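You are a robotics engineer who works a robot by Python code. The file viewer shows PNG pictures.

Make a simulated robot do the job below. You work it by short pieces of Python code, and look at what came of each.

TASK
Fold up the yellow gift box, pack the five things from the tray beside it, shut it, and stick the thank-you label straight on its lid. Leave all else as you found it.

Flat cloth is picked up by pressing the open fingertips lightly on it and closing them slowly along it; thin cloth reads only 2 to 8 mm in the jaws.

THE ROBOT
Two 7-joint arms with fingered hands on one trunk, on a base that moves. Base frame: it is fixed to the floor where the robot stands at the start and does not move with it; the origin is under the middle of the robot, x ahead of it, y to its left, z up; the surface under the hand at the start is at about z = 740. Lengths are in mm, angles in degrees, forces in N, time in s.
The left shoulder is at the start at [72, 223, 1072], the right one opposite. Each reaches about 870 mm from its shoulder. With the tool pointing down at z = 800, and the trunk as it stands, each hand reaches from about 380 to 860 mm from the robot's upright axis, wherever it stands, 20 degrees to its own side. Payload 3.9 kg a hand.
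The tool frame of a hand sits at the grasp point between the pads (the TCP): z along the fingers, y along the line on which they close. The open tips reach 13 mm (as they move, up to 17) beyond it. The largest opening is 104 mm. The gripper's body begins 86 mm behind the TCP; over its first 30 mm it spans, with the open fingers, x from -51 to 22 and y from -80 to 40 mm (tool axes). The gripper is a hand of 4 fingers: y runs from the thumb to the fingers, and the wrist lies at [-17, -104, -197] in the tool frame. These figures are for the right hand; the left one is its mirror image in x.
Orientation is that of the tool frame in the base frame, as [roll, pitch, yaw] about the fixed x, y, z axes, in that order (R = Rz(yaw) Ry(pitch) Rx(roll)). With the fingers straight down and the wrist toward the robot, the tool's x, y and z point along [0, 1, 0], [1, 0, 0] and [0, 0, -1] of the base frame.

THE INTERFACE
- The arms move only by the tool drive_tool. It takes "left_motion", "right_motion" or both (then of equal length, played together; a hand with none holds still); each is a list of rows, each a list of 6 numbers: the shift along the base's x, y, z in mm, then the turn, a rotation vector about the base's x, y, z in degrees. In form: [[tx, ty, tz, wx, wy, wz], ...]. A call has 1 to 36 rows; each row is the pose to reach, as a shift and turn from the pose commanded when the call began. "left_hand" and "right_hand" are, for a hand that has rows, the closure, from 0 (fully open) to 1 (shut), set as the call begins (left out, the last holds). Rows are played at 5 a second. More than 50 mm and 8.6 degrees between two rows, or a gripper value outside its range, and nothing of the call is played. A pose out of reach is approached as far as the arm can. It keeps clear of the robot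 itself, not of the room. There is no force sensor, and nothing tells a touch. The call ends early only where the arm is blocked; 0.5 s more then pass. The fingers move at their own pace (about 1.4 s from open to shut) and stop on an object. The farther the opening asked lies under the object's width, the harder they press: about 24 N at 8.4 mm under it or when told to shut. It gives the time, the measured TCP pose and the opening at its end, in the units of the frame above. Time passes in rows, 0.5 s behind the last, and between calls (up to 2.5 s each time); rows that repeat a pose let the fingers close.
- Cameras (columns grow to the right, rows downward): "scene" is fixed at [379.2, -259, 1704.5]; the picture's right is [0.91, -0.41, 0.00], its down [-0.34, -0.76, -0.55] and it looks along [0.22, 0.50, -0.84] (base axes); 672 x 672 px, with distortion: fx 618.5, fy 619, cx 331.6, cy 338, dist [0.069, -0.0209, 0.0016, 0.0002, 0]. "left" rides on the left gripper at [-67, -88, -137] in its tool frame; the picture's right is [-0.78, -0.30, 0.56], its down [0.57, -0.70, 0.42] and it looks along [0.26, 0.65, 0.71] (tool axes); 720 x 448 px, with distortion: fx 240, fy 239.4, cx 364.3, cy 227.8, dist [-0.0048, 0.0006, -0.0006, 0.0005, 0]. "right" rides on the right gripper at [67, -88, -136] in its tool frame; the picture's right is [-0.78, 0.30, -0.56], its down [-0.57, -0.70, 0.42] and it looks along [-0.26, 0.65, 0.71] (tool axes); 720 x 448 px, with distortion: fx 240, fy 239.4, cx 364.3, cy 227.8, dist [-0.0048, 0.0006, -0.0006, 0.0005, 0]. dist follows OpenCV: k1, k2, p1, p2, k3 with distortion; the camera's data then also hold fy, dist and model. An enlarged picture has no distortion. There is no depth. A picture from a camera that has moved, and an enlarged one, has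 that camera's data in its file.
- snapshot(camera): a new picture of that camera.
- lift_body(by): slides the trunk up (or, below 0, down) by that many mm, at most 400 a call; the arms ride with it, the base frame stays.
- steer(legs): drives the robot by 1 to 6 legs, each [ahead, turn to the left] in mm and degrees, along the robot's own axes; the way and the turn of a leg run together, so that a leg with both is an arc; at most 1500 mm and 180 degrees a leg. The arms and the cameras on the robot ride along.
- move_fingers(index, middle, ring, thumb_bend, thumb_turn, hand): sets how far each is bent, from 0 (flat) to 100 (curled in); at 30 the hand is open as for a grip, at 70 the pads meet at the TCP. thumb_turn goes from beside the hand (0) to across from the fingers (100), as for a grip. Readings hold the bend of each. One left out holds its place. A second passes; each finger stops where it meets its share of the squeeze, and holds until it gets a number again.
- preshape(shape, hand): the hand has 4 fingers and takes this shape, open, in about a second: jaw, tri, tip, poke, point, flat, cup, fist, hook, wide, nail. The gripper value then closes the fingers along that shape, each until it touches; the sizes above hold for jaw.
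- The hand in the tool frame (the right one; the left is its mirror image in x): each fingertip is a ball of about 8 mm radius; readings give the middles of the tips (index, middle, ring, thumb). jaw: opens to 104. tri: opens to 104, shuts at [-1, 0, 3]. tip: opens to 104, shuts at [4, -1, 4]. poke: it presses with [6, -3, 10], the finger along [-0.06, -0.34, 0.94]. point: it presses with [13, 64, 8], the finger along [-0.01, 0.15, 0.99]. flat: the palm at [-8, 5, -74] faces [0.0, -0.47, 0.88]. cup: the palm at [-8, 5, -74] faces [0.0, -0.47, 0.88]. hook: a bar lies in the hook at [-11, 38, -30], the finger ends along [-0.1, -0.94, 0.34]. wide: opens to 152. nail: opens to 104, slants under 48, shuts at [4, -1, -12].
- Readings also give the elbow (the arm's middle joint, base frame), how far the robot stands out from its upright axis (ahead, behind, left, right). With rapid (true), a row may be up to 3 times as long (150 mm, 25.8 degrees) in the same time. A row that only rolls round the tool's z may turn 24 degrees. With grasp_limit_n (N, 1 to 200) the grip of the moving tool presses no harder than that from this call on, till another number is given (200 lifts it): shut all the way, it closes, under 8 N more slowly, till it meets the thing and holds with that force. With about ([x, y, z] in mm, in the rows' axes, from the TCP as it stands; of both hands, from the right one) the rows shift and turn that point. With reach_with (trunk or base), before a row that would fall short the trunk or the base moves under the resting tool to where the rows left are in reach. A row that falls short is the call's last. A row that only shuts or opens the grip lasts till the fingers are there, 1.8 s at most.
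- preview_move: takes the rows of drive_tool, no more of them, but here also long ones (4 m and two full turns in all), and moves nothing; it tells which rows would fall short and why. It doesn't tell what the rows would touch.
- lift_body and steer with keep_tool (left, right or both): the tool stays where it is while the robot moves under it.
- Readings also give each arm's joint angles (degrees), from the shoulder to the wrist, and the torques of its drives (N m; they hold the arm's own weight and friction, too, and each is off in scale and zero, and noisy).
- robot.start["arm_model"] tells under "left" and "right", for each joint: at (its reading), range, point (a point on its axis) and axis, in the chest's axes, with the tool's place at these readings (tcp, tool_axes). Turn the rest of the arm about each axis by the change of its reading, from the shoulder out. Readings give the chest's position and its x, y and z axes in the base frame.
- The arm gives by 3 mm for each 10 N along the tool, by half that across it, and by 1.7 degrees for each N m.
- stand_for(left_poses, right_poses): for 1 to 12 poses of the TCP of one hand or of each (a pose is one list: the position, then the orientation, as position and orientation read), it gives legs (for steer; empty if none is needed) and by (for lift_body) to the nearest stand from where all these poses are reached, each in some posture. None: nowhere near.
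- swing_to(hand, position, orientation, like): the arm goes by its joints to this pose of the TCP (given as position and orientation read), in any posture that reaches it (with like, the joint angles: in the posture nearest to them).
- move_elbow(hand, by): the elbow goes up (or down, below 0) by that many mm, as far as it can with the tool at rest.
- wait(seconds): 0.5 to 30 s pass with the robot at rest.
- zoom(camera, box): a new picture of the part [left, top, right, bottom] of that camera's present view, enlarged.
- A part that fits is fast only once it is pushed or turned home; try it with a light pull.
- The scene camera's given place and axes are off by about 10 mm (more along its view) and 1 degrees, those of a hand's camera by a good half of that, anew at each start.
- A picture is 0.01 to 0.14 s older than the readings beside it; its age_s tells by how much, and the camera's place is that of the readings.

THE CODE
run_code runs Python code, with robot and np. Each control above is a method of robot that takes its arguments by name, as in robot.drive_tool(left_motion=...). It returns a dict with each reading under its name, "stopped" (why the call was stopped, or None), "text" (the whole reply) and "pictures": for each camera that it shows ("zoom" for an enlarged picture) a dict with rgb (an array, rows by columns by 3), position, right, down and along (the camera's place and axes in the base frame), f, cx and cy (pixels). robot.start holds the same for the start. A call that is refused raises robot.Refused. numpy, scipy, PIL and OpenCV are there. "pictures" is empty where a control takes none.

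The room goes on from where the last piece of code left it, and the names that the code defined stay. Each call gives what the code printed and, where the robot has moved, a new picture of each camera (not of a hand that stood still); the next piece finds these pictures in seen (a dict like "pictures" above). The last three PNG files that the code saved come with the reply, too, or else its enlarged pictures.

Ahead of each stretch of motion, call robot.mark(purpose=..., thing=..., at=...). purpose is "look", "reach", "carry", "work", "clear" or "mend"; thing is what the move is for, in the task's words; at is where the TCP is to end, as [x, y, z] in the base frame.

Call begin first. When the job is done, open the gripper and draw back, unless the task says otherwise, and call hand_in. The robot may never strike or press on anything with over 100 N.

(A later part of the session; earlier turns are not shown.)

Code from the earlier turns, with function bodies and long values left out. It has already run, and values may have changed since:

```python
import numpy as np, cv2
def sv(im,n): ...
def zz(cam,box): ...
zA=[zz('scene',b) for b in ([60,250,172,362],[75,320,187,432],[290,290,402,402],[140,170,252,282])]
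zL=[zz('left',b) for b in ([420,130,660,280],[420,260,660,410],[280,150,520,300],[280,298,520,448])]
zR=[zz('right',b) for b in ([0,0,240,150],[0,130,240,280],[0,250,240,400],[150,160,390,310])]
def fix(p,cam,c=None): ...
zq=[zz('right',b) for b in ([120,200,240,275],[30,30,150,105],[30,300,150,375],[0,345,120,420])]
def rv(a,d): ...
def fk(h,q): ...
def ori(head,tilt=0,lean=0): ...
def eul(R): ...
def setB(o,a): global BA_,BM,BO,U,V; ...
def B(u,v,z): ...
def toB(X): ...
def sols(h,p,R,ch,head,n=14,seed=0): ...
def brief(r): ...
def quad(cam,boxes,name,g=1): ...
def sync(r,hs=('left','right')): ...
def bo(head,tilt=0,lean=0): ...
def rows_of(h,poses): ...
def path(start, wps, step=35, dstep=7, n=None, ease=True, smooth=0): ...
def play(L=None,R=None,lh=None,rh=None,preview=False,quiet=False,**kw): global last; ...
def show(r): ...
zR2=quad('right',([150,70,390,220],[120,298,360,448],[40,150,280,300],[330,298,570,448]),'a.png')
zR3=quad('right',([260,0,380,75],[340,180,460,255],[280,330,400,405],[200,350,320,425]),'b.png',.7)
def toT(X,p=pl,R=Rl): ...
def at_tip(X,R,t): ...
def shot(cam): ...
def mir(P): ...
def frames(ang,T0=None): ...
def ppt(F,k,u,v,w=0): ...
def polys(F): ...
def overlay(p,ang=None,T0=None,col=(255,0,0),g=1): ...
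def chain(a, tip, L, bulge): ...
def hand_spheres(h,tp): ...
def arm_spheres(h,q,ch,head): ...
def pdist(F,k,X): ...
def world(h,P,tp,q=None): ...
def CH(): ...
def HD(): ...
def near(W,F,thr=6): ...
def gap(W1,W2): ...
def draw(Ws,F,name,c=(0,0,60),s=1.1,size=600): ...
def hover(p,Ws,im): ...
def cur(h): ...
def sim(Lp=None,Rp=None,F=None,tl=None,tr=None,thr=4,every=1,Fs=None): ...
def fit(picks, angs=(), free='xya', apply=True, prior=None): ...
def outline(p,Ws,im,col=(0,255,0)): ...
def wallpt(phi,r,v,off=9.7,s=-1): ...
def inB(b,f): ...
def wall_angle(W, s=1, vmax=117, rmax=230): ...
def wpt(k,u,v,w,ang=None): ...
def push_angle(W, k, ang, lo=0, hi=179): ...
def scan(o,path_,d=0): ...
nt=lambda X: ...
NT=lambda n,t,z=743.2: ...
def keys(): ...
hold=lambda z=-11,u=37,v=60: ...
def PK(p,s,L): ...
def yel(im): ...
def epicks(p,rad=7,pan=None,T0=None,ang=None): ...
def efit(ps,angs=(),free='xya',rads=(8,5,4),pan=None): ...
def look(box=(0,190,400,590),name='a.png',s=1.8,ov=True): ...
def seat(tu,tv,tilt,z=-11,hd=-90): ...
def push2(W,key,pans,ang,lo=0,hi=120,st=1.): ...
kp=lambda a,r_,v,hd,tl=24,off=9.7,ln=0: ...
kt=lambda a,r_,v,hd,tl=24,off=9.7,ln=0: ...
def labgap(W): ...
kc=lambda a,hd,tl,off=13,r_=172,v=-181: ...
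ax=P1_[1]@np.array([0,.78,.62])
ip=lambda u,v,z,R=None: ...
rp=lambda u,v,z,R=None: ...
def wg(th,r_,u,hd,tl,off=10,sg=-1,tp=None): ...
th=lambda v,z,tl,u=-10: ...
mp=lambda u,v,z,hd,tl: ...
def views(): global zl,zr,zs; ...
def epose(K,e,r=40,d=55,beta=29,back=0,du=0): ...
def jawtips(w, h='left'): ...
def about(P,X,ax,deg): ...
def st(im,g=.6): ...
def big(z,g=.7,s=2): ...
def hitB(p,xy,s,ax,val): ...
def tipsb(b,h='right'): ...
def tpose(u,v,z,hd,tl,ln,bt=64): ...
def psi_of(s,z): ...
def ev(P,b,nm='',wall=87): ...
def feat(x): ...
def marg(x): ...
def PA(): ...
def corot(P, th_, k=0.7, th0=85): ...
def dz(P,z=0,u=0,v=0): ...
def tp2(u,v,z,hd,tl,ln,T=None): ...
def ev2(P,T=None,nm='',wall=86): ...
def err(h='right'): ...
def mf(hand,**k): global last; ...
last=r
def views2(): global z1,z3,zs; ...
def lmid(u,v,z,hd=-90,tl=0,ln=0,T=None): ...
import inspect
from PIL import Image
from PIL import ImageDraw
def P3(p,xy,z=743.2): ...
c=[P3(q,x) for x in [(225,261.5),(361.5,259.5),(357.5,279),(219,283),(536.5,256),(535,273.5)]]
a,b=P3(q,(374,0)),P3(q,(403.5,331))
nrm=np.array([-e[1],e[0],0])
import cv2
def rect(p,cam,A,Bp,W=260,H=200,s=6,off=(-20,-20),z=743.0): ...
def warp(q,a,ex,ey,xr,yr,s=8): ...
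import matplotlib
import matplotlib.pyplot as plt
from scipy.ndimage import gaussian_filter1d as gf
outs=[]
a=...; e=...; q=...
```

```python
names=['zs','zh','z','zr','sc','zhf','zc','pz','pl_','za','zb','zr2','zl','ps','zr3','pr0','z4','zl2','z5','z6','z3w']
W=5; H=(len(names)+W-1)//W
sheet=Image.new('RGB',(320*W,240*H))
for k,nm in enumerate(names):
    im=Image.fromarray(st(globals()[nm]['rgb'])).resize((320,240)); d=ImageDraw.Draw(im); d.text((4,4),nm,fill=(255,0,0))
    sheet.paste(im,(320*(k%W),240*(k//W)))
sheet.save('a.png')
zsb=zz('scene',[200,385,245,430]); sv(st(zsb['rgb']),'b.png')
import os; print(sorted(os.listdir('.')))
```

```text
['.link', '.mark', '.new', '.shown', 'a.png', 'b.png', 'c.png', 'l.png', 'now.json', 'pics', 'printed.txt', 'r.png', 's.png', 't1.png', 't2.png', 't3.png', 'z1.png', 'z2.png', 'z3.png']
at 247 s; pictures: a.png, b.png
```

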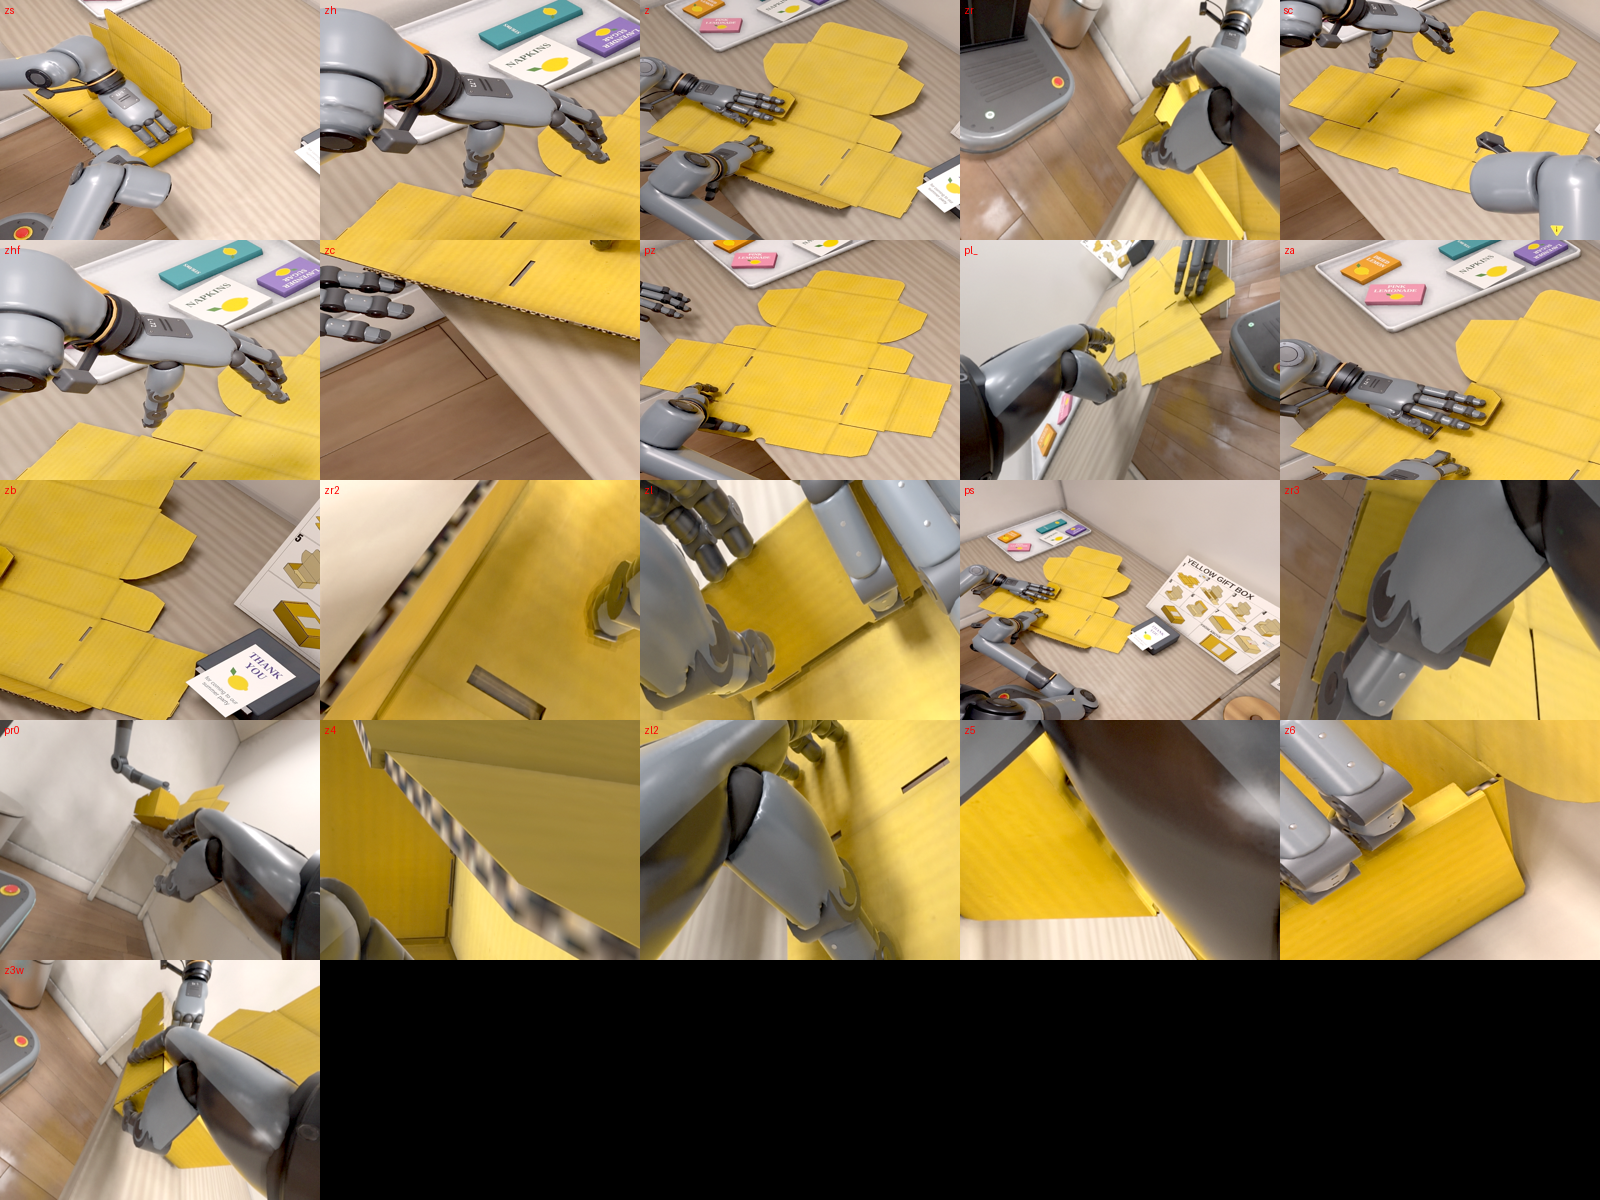

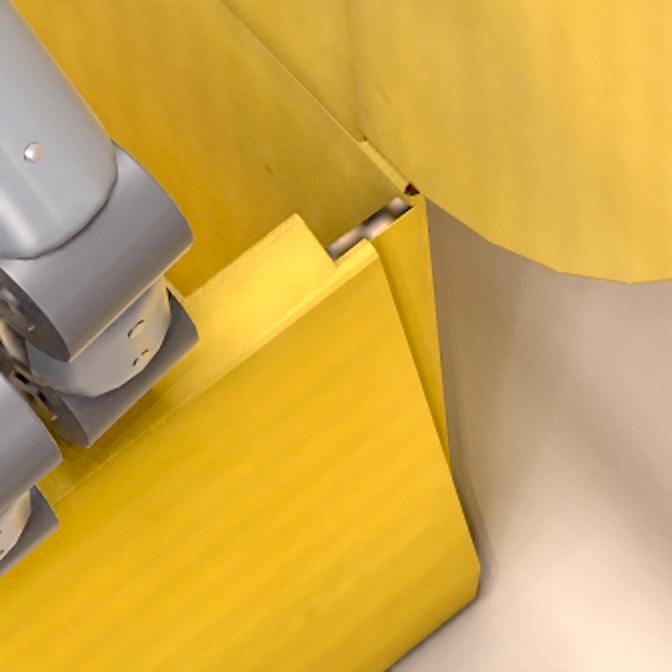

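```python
robot.mark(purpose='work',thing='right inner flap of the yellow gift box',at=list(np.round(last['right_position'],0)))
r=mf('right',ring=66)
print(r['right_bend'],r['right_fingertips'],r['left_position'],r['right_position'])
print(err('left'),err('right'))
z1=zz('left',[370,280,430,318]); sv(st(z1['rgb']),'a.png')
z2=zz('left',[340,230,520,380]); sv(st(z2['rgb']),'b.png')
```

```text
t=248.0 stopped=None base=[-190.6, 167.4, 15.5] chest=[-195.3, 168.9, 1142.7]
 left B[ 12.5 -88.6  91.5] w=35.7 bend=[55.0, 56.0, 56.0, 56.0, 100.0] q=[36, 13, -34, 94, 57, -75, -34] elbow=[-0.2, 478.9, 925.3]
 right B[ -75.1 -112.2   20.5] w=88.1 bend=[31.0, 0.0, 60.0, 37.0, 99.0] q=[8, 34, -19, 115, 73, -81, -64] elbow=[44.5, -152.6, 905.0]
   left err [-1.1 -0.8 12.6] [-1.7 -0.4  0.1] tips [[5.0, -116.0, 90.4], [24.1, -115.2, 90.9], [46.3, -113.1, 96.1], [11.8, -62.1, 84.9]]
   right err [-1.5 -0.4 -1. ] [-0.3 -0.3  0.2] tips [[-90.6, -53.9, 22.6], [-74.6, -10.0, 52.0], [-45.8, -90.3, 25.2], [-71.9, -155.6, 13.7]]
[31.0, 0.0, 60.0, 37.0, 99.0] [[11.6, 59.1, 3.3], [-10.6, 104.8, -18.3], [-30.9, 20.0, 1.6], [0.3, -44.0, 1.7]] [351.5, 228.0, 834.7] [275.9, 177.8, 763.7]
(array([-1.1, -0.8, 12.6]), np.float64(1.7278336652034176)) (array([-1.5, -0.4, -1. ]), np.float64(0.4551915268455758))
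at 248 s; pictures: scene, a.png, b.png
```

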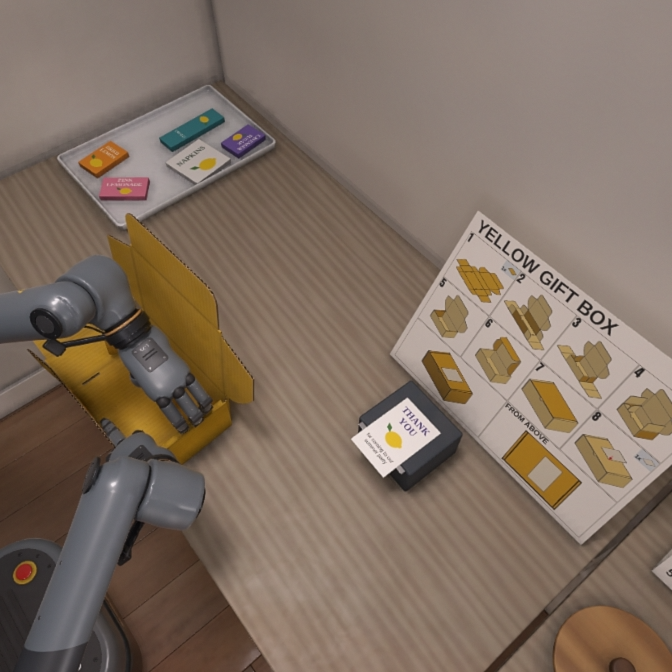

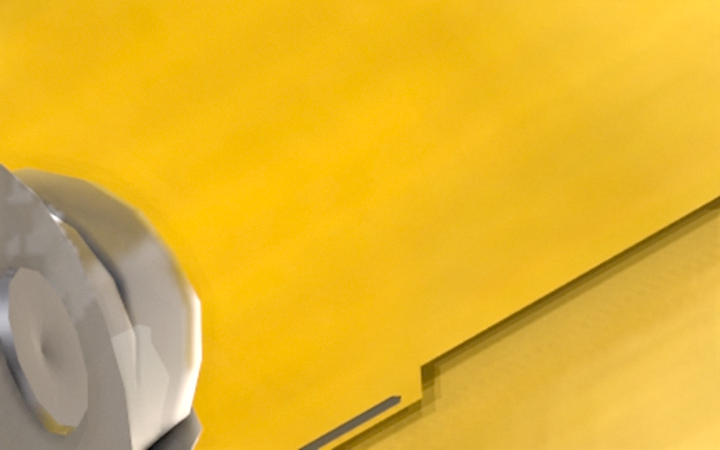

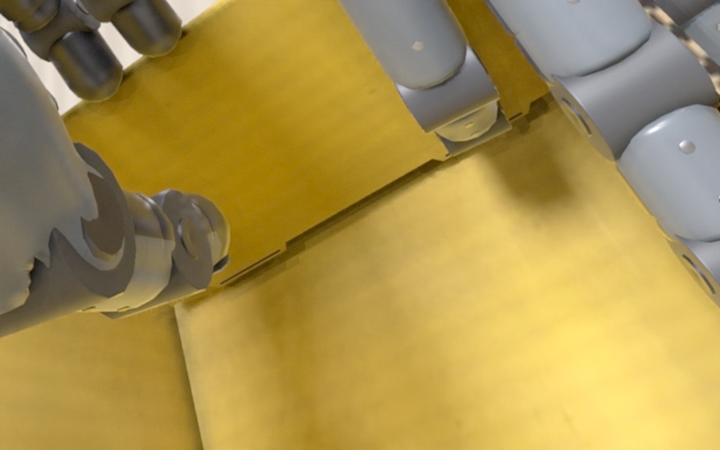

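```python
r=mf('right',ring=70)
z1=zz('left',[370,280,430,318]); sv(st(z1['rgb']),'a.png')
z2=zz('left',[340,230,520,380]); sv(st(z2['rgb']),'b.png')
print(r['left_joint torques'],r['right_joint torques'])
```

```text
t=249.3 stopped=None base=[-190.6, 167.4, 15.5] chest=[-195.2, 169.0, 1142.7]
 left B[ 12.4 -88.5  91. ] w=37.2 bend=[55.0, 56.0, 56.0, 56.0, 100.0] q=[36, 13, -34, 94, 57, -75, -34] elbow=[-0.2, 478.9, 925.3]
 right B[ -75.1 -112.2   20.4] w=88.4 bend=[32.0, 3.0, 63.0, 46.0, 99.0] q=[8, 34, -20, 115, 73, -81, -64] elbow=[44.5, -152.6, 905.0]
   left err [-1.1 -0.7 12.1] [-1.7 -0.3  0.2] tips [[5.0, -115.9, 89.9], [24.1, -115.0, 90.4], [46.2, -112.9, 95.5], [11.7, -62.0, 84.4]]
   right err [-1.5 -0.4 -1.1] [-0.3 -0.3  0.3] tips [[-90.9, -54.6, 22.3], [-74.0, -12.6, 49.8], [-45.1, -95.0, 24.2], [-70.6, -154.8, 13.3]]
[5.34, 2.62, -0.27, -1.21, -0.86, -2.16, -0.37] [11.25, 4.76, 7.24, 6.45, -0.55, 0.44, 0.01]
at 249 s; pictures: scene, a.png, b.png
```

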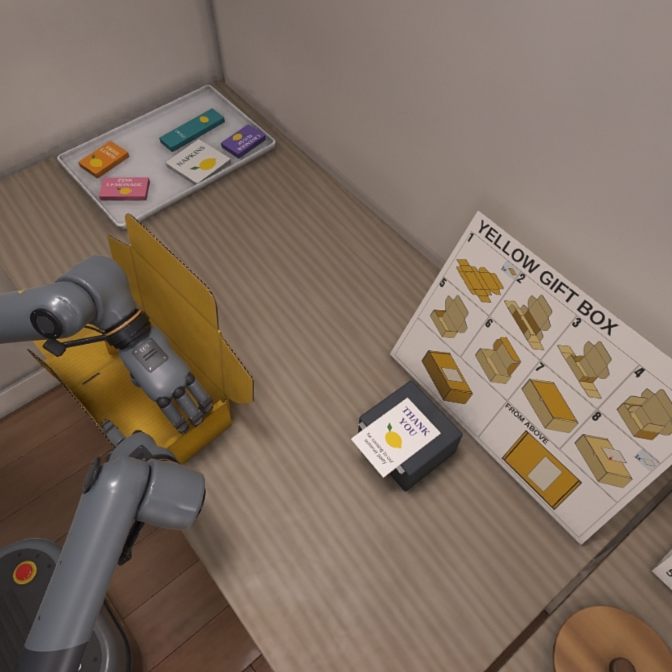

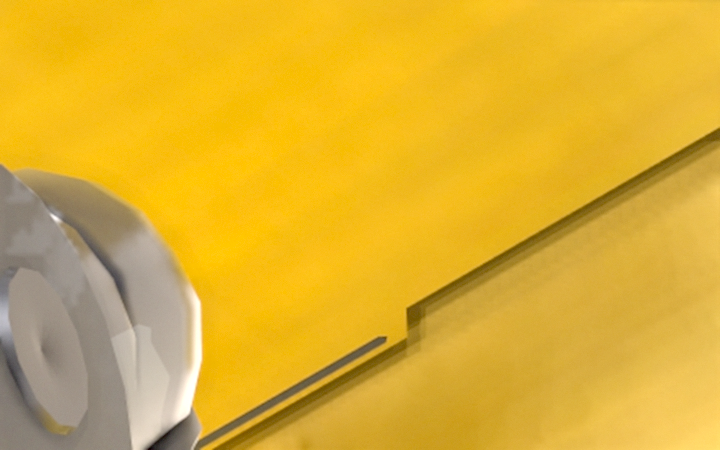

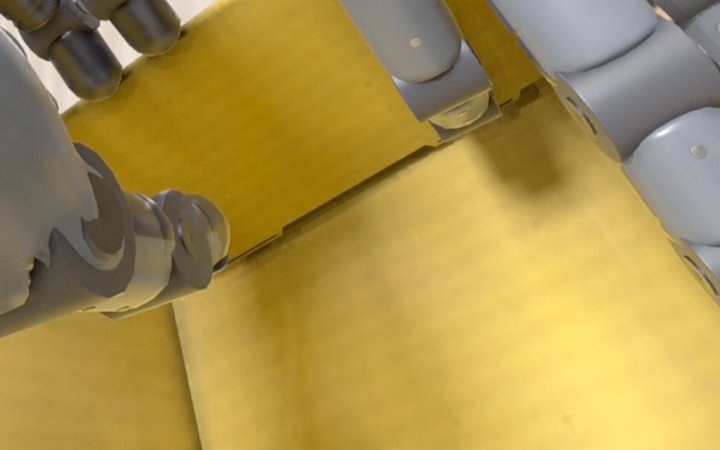

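```python
ZT1=[z1]
r=mf('right',ring=72)
z1=zz('left',[370,280,430,318]); sv(st(z1['rgb']),'a.png'); ZT1.append(z1)
z2=zz('left',[340,230,520,380]); sv(st(z2['rgb']),'b.png')
print(r['left_joint torques'],r['right_joint torques'])
```

```text
t=250.6 stopped=None base=[-190.6, 167.4, 15.5] chest=[-195.0, 169.0, 1142.7]
 left B[ 12.5 -88.6  91.2] w=36.6 bend=[56.0, 57.0, 56.0, 56.0, 100.0] q=[36, 13, -34, 94, 57, -75, -34] elbow=[-0.2, 478.9, 925.3]
 right B[ -75.2 -112.    21.6] w=88.4 bend=[32.0, 0.0, 70.0, 46.0, 99.0] q=[8, 34, -20, 115, 73, -81, -64] elbow=[44.5, -152.6, 905.0]
   left err [-1.1 -0.8 12.3] [-1.7 -0.2  0.2] tips [[4.6, -115.3, 90.7], [23.9, -113.7, 91.5], [46.3, -113.0, 95.7], [11.7, -62.1, 84.6]]
   right err [-1.5 -0.2  0.1] [-0.4 -0.2  0.2] tips [[-90.9, -55.4, 24.5], [-75.6, -2.6, 62.2], [-46.2, -100.8, 26.6], [-70.7, -154.6, 14.6]]
[4.56, 2.9, -0.27, -0.72, -1.11, -1.98, -0.37] [12.2, 5.21, 7.26, 7.33, -0.46, 0.54, 0.11]
at 251 s; pictures: scene, a.png, b.png
```

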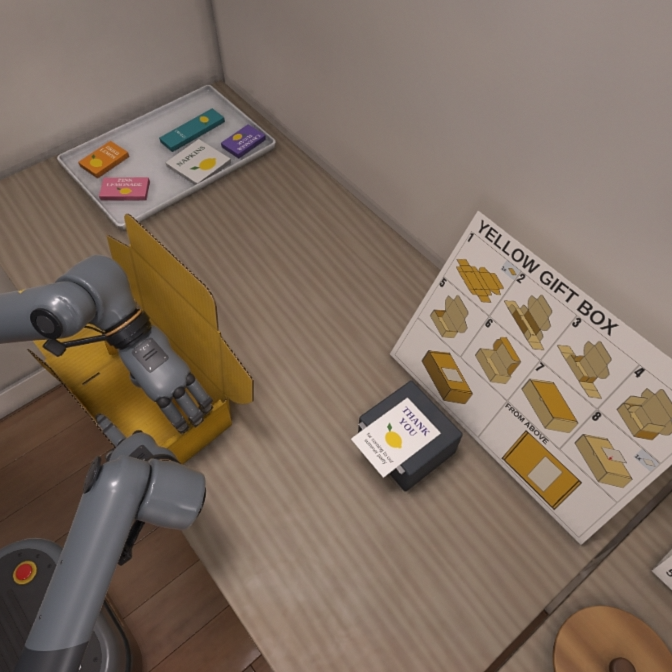

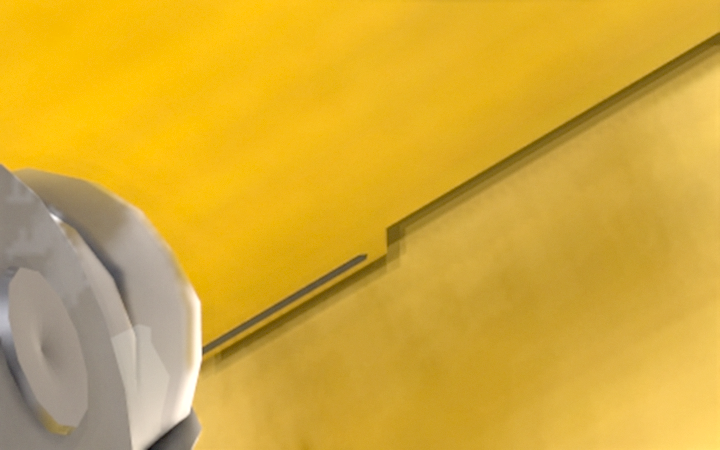

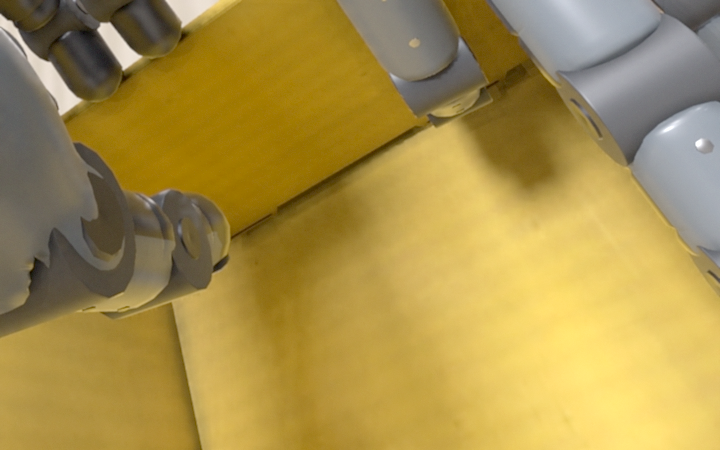

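```python
r=mf('right',ring=75)
z1=zz('left',[370,275,430,313]); sv(st(z1['rgb']),'a.png'); ZT1.append(z1)
z2=zz('left',[425,235,485,273]); sv(st(z2['rgb']),'b.png')
print(r['left_joint torques'],r['right_joint torques'])
```

```text
t=251.9 stopped=None base=[-190.6, 167.4, 15.5] chest=[-195.3, 169.3, 1142.7]
 left B[ 12.4 -88.3  91.1] w=36.6 bend=[56.0, 56.0, 56.0, 56.0, 100.0] q=[36, 13, -34, 94, 57, -75, -34] elbow=[-0.2, 478.9, 925.3]
 right B[ -74.2 -110.2   21.5] w=88.4 bend=[30.0, 0.0, 72.0, 46.0, 99.0] q=[9, 34, -20, 115, 73, -81, -64] elbow=[42.7, -153.1, 902.2]
   left err [-1.2 -0.5 12.2] [-1.7 -0.3  0.2] tips [[4.5, -114.9, 90.6], [24.6, -113.8, 91.4], [46.2, -112.7, 95.6], [11.7, -61.8, 84.5]]
   right err [-0.5  1.6  0. ] [-0.2 -0.1  0.4] tips [[-90.0, -52.9, 23.7], [-74.9, -1.0, 62.5], [-44.2, -105.8, 28.2], [-69.5, -152.8, 14.4]]
[5.09, 2.53, -0.25, -0.72, -1.01, -2.13, -0.4] [11.32, 6.59, 7.79, 6.34, -1.07, 0.33, 0.03]
at 252 s; pictures: scene, a.png, b.png
```

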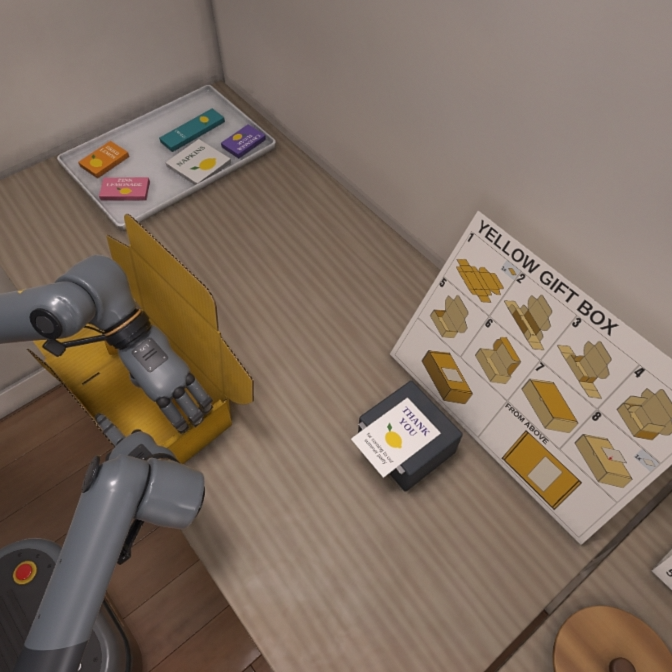

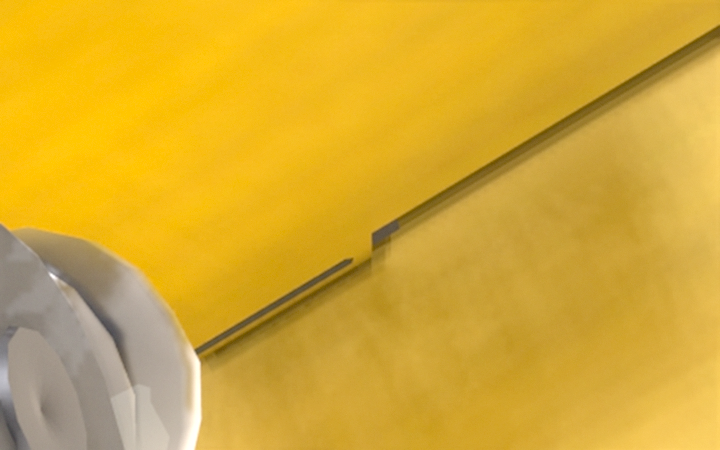

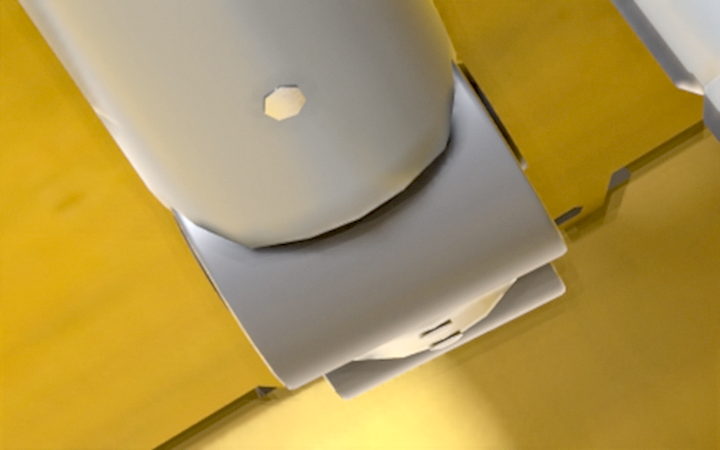

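```python
za_=zz('left',[392,285,416,300]); zb_=zz('left',[466,243,490,258]); zc_=zz('left',[436,259,460,274])
sv(st(za_['rgb'],0.6),'a.png'); sv(st(zb_['rgb'],0.5),'b.png'); sv(st(zc_['rgb'],0.6),'c.png')
print(toB(np.array(za_['position'])), za_['f'], za_['rgb'].shape)
```

```text
[-62.4  14.1 213.6] 3720.5 (450, 720, 3)
at 252 s; pictures: a.png, b.png, c.png
```

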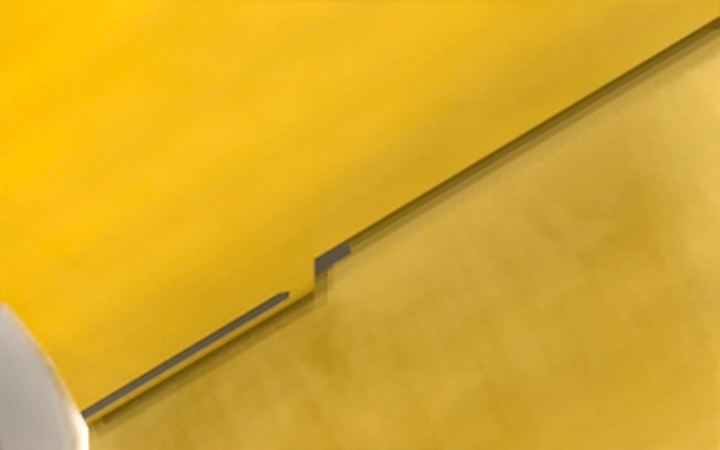

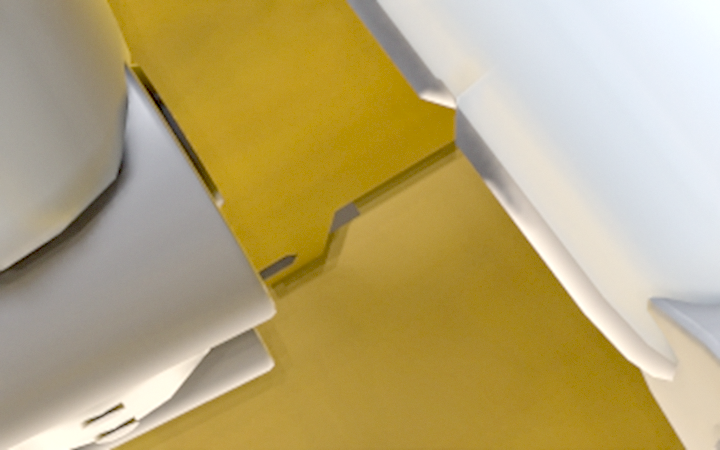

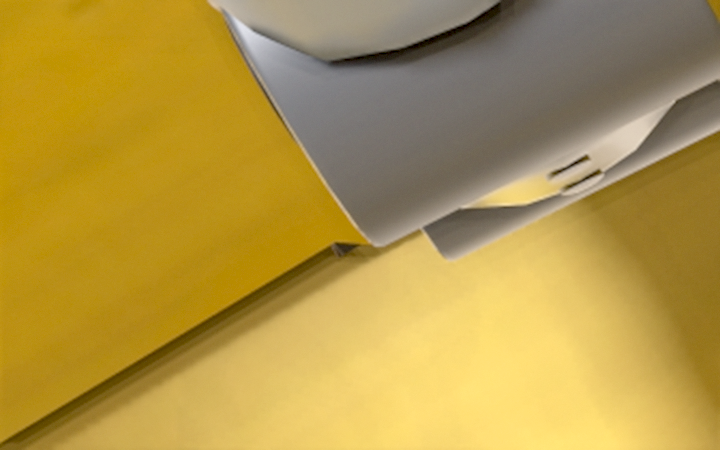

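```python
def onB(p,xy,z=0):
    o=toB(np.array(p['position'])); d=np.array(p['along'])+np.array(p['right'])*(xy[0]-p['cx'])/p['f']+np.array(p['down'])*(xy[1]-p['cy'])/p['f']
    d=toB(np.array(p['position'])+d*100)-o
    return o+d*(z-o[2])/d[2]
for nm,p_,xy in [('bk slot corner',za_,(351,254)),('bk slot edge at tab',za_,(315,274)),('bk root',za_,(315,258.5)),('bk tip',za_,(315,290)),('bk bead end',za_,(289,293)),('flap edge far',za_,(720,17)),
                 ('fr slot corner',zb_,(359,214)),('fr slot edge at tab',zb_,(330,232)),('fr root',zb_,(335,211)),('fr tip',zb_,(324,256)),('fr bead end',zb_,(296,257)),('flap edge',zb_,(455,140)),
                 ('fr2 slot corner',zc_,(340,257)),('fr2 root',zc_,(334,241)),('edge',zc_,(0,443))]:
    print(nm,np.round(onB(p_,xy),2))
```

```text
bk slot corner [  25.7 -115.2    0. ]
bk slot edge at tab [  28.7 -115.3   -0. ]
bk root [  28.3 -116.3    0. ]
bk tip [  29.1 -114.3    0. ]
bk bead end [  31.  -115.1    0. ]
flap edge far [  -4.5 -116.4    0. ]
fr slot corner [ -60.7 -115.6    0. ]
fr slot edge at tab [ -58.8 -115.6    0. ]
fr root [ -59.7 -116.6    0. ]
fr tip [ -57.6 -114.4    0. ]
fr bead end [ -56.3 -115.3    0. ]
flap edge [ -67.6 -116.6    0. ]
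fr2 slot corner [ -26.8 -115.4    0. ]
fr2 root [ -27.  -116.6    0. ]
edge [  -1.6 -116.5    0. ]
at 252 s; pictures: none, as the robot has not moved
```

```python
zs1=zz('scene',[175,380,265,470]); zr1=zz('right',[300,210,620,410])
def drawl(p_,segs,s=2,g=0.6):
    im=Image.fromarray(st(p_['rgb'],g)).resize((p_['rgb'].shape[1]*s,p_['rgb'].shape[0]*s),Image.BICUBIC); d=ImageDraw.Draw(im)
    for sg in segs:
        pts=[]
        for x in sg:
            dd=B(*x)-np.array(p_['position']); zc=dd@np.array(p_['along'])
            pts.append(((dd@np.array(p_['right'])/zc*p_['f']+p_['cx']+.5)*s,(dd@np.array(p_['down'])/zc*p_['f']+p_['cy']+.5)*s))
        d.line(pts,fill=(255,0,0),width=1)
    return im
segs=[[(-80.9,-120.8,-1.6),(80.9,-120.8,-1.6),(80.9,-120.8,81.5),(-80.9,-120.8,81.5),(-80.9,-120.8,-1.6)]]
drawl(zs1,segs).save('a.png'); drawl(zr1,segs).save('b.png')
print(toB(np.array(zs1['position'])),toB(np.array(zr1['position'])))
```

```text
[-116.2 -559.2  961.3] [-149.5 -218.7  139.5]
at 252 s; pictures: a.png, b.png
```

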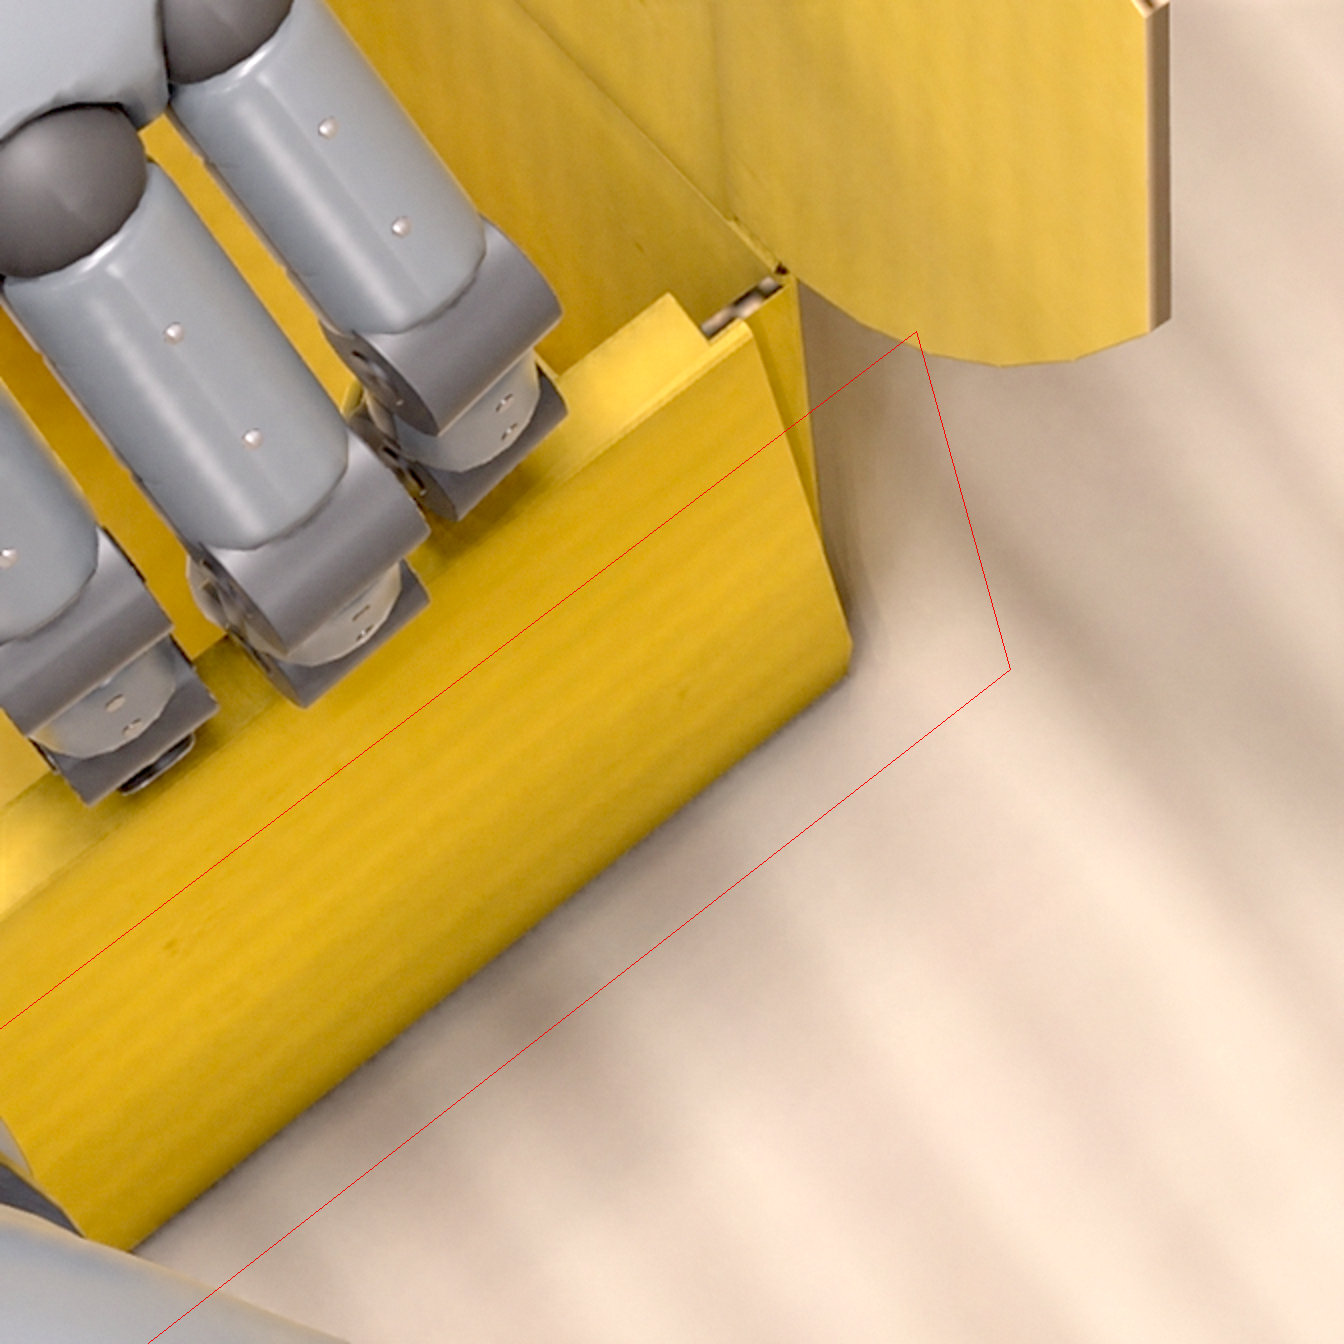

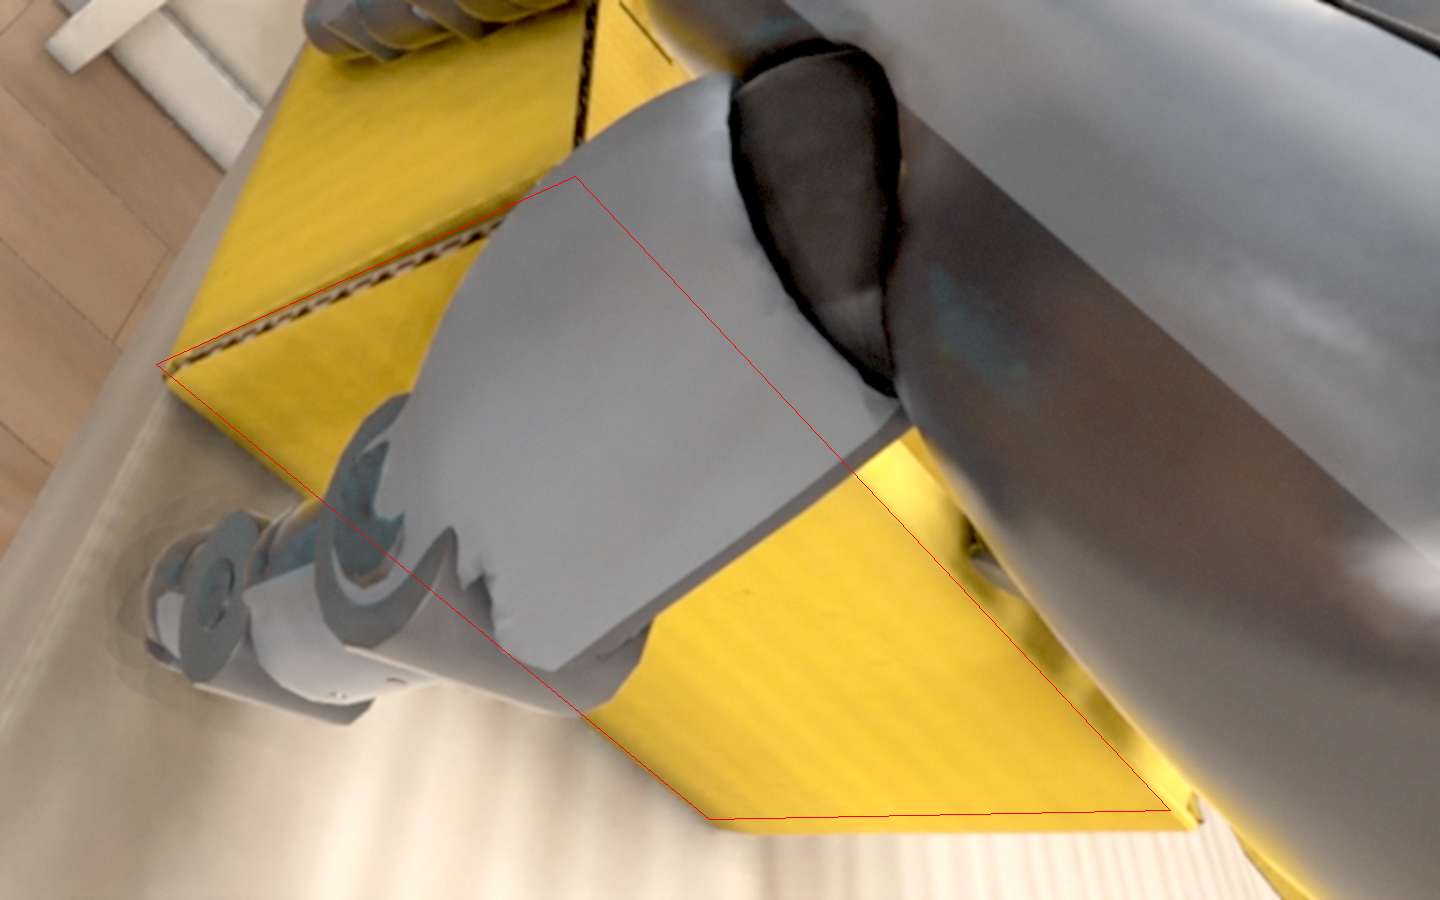

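```python
print(list(zs1.keys()))
drawl(fix(zs1,'scene'),segs).save('a.png'); drawl(fix(zr1,'right'),segs).save('b.png')
for nm,p_,xy in [('bk slot corner',za_,(351,254)),('bk root',za_,(315,258.5)),('bk tip',za_,(315,290)),('fr slot corner',zb_,(359,214)),('fr root',zb_,(335,211)),('fr2 slot corner',zc_,(340,257)),('fr2 root',zc_,(334,241))]:
    print(nm,np.round(onB(fix(p_,'left'),xy),2))
print(toB(np.array(fix(za_,'left')['position'])))
```

```text
['position', 'right', 'down', 'along', 'f', 'cx', 'cy', 'age_s', 'rgb']
bk slot corner [  26.1 -111.9    0. ]
bk root [  28.7 -113.     0. ]
bk tip [  29.4 -111.     0. ]
fr slot corner [ -58.4 -112.8    0. ]
fr root [ -57.4 -113.8    0. ]
fr2 slot corner [ -25.3 -112.4    0. ]
fr2 root [ -25.5 -113.6    0. ]
[-62.6  14.5 208. ]
at 252 s; pictures: a.png, b.png
```

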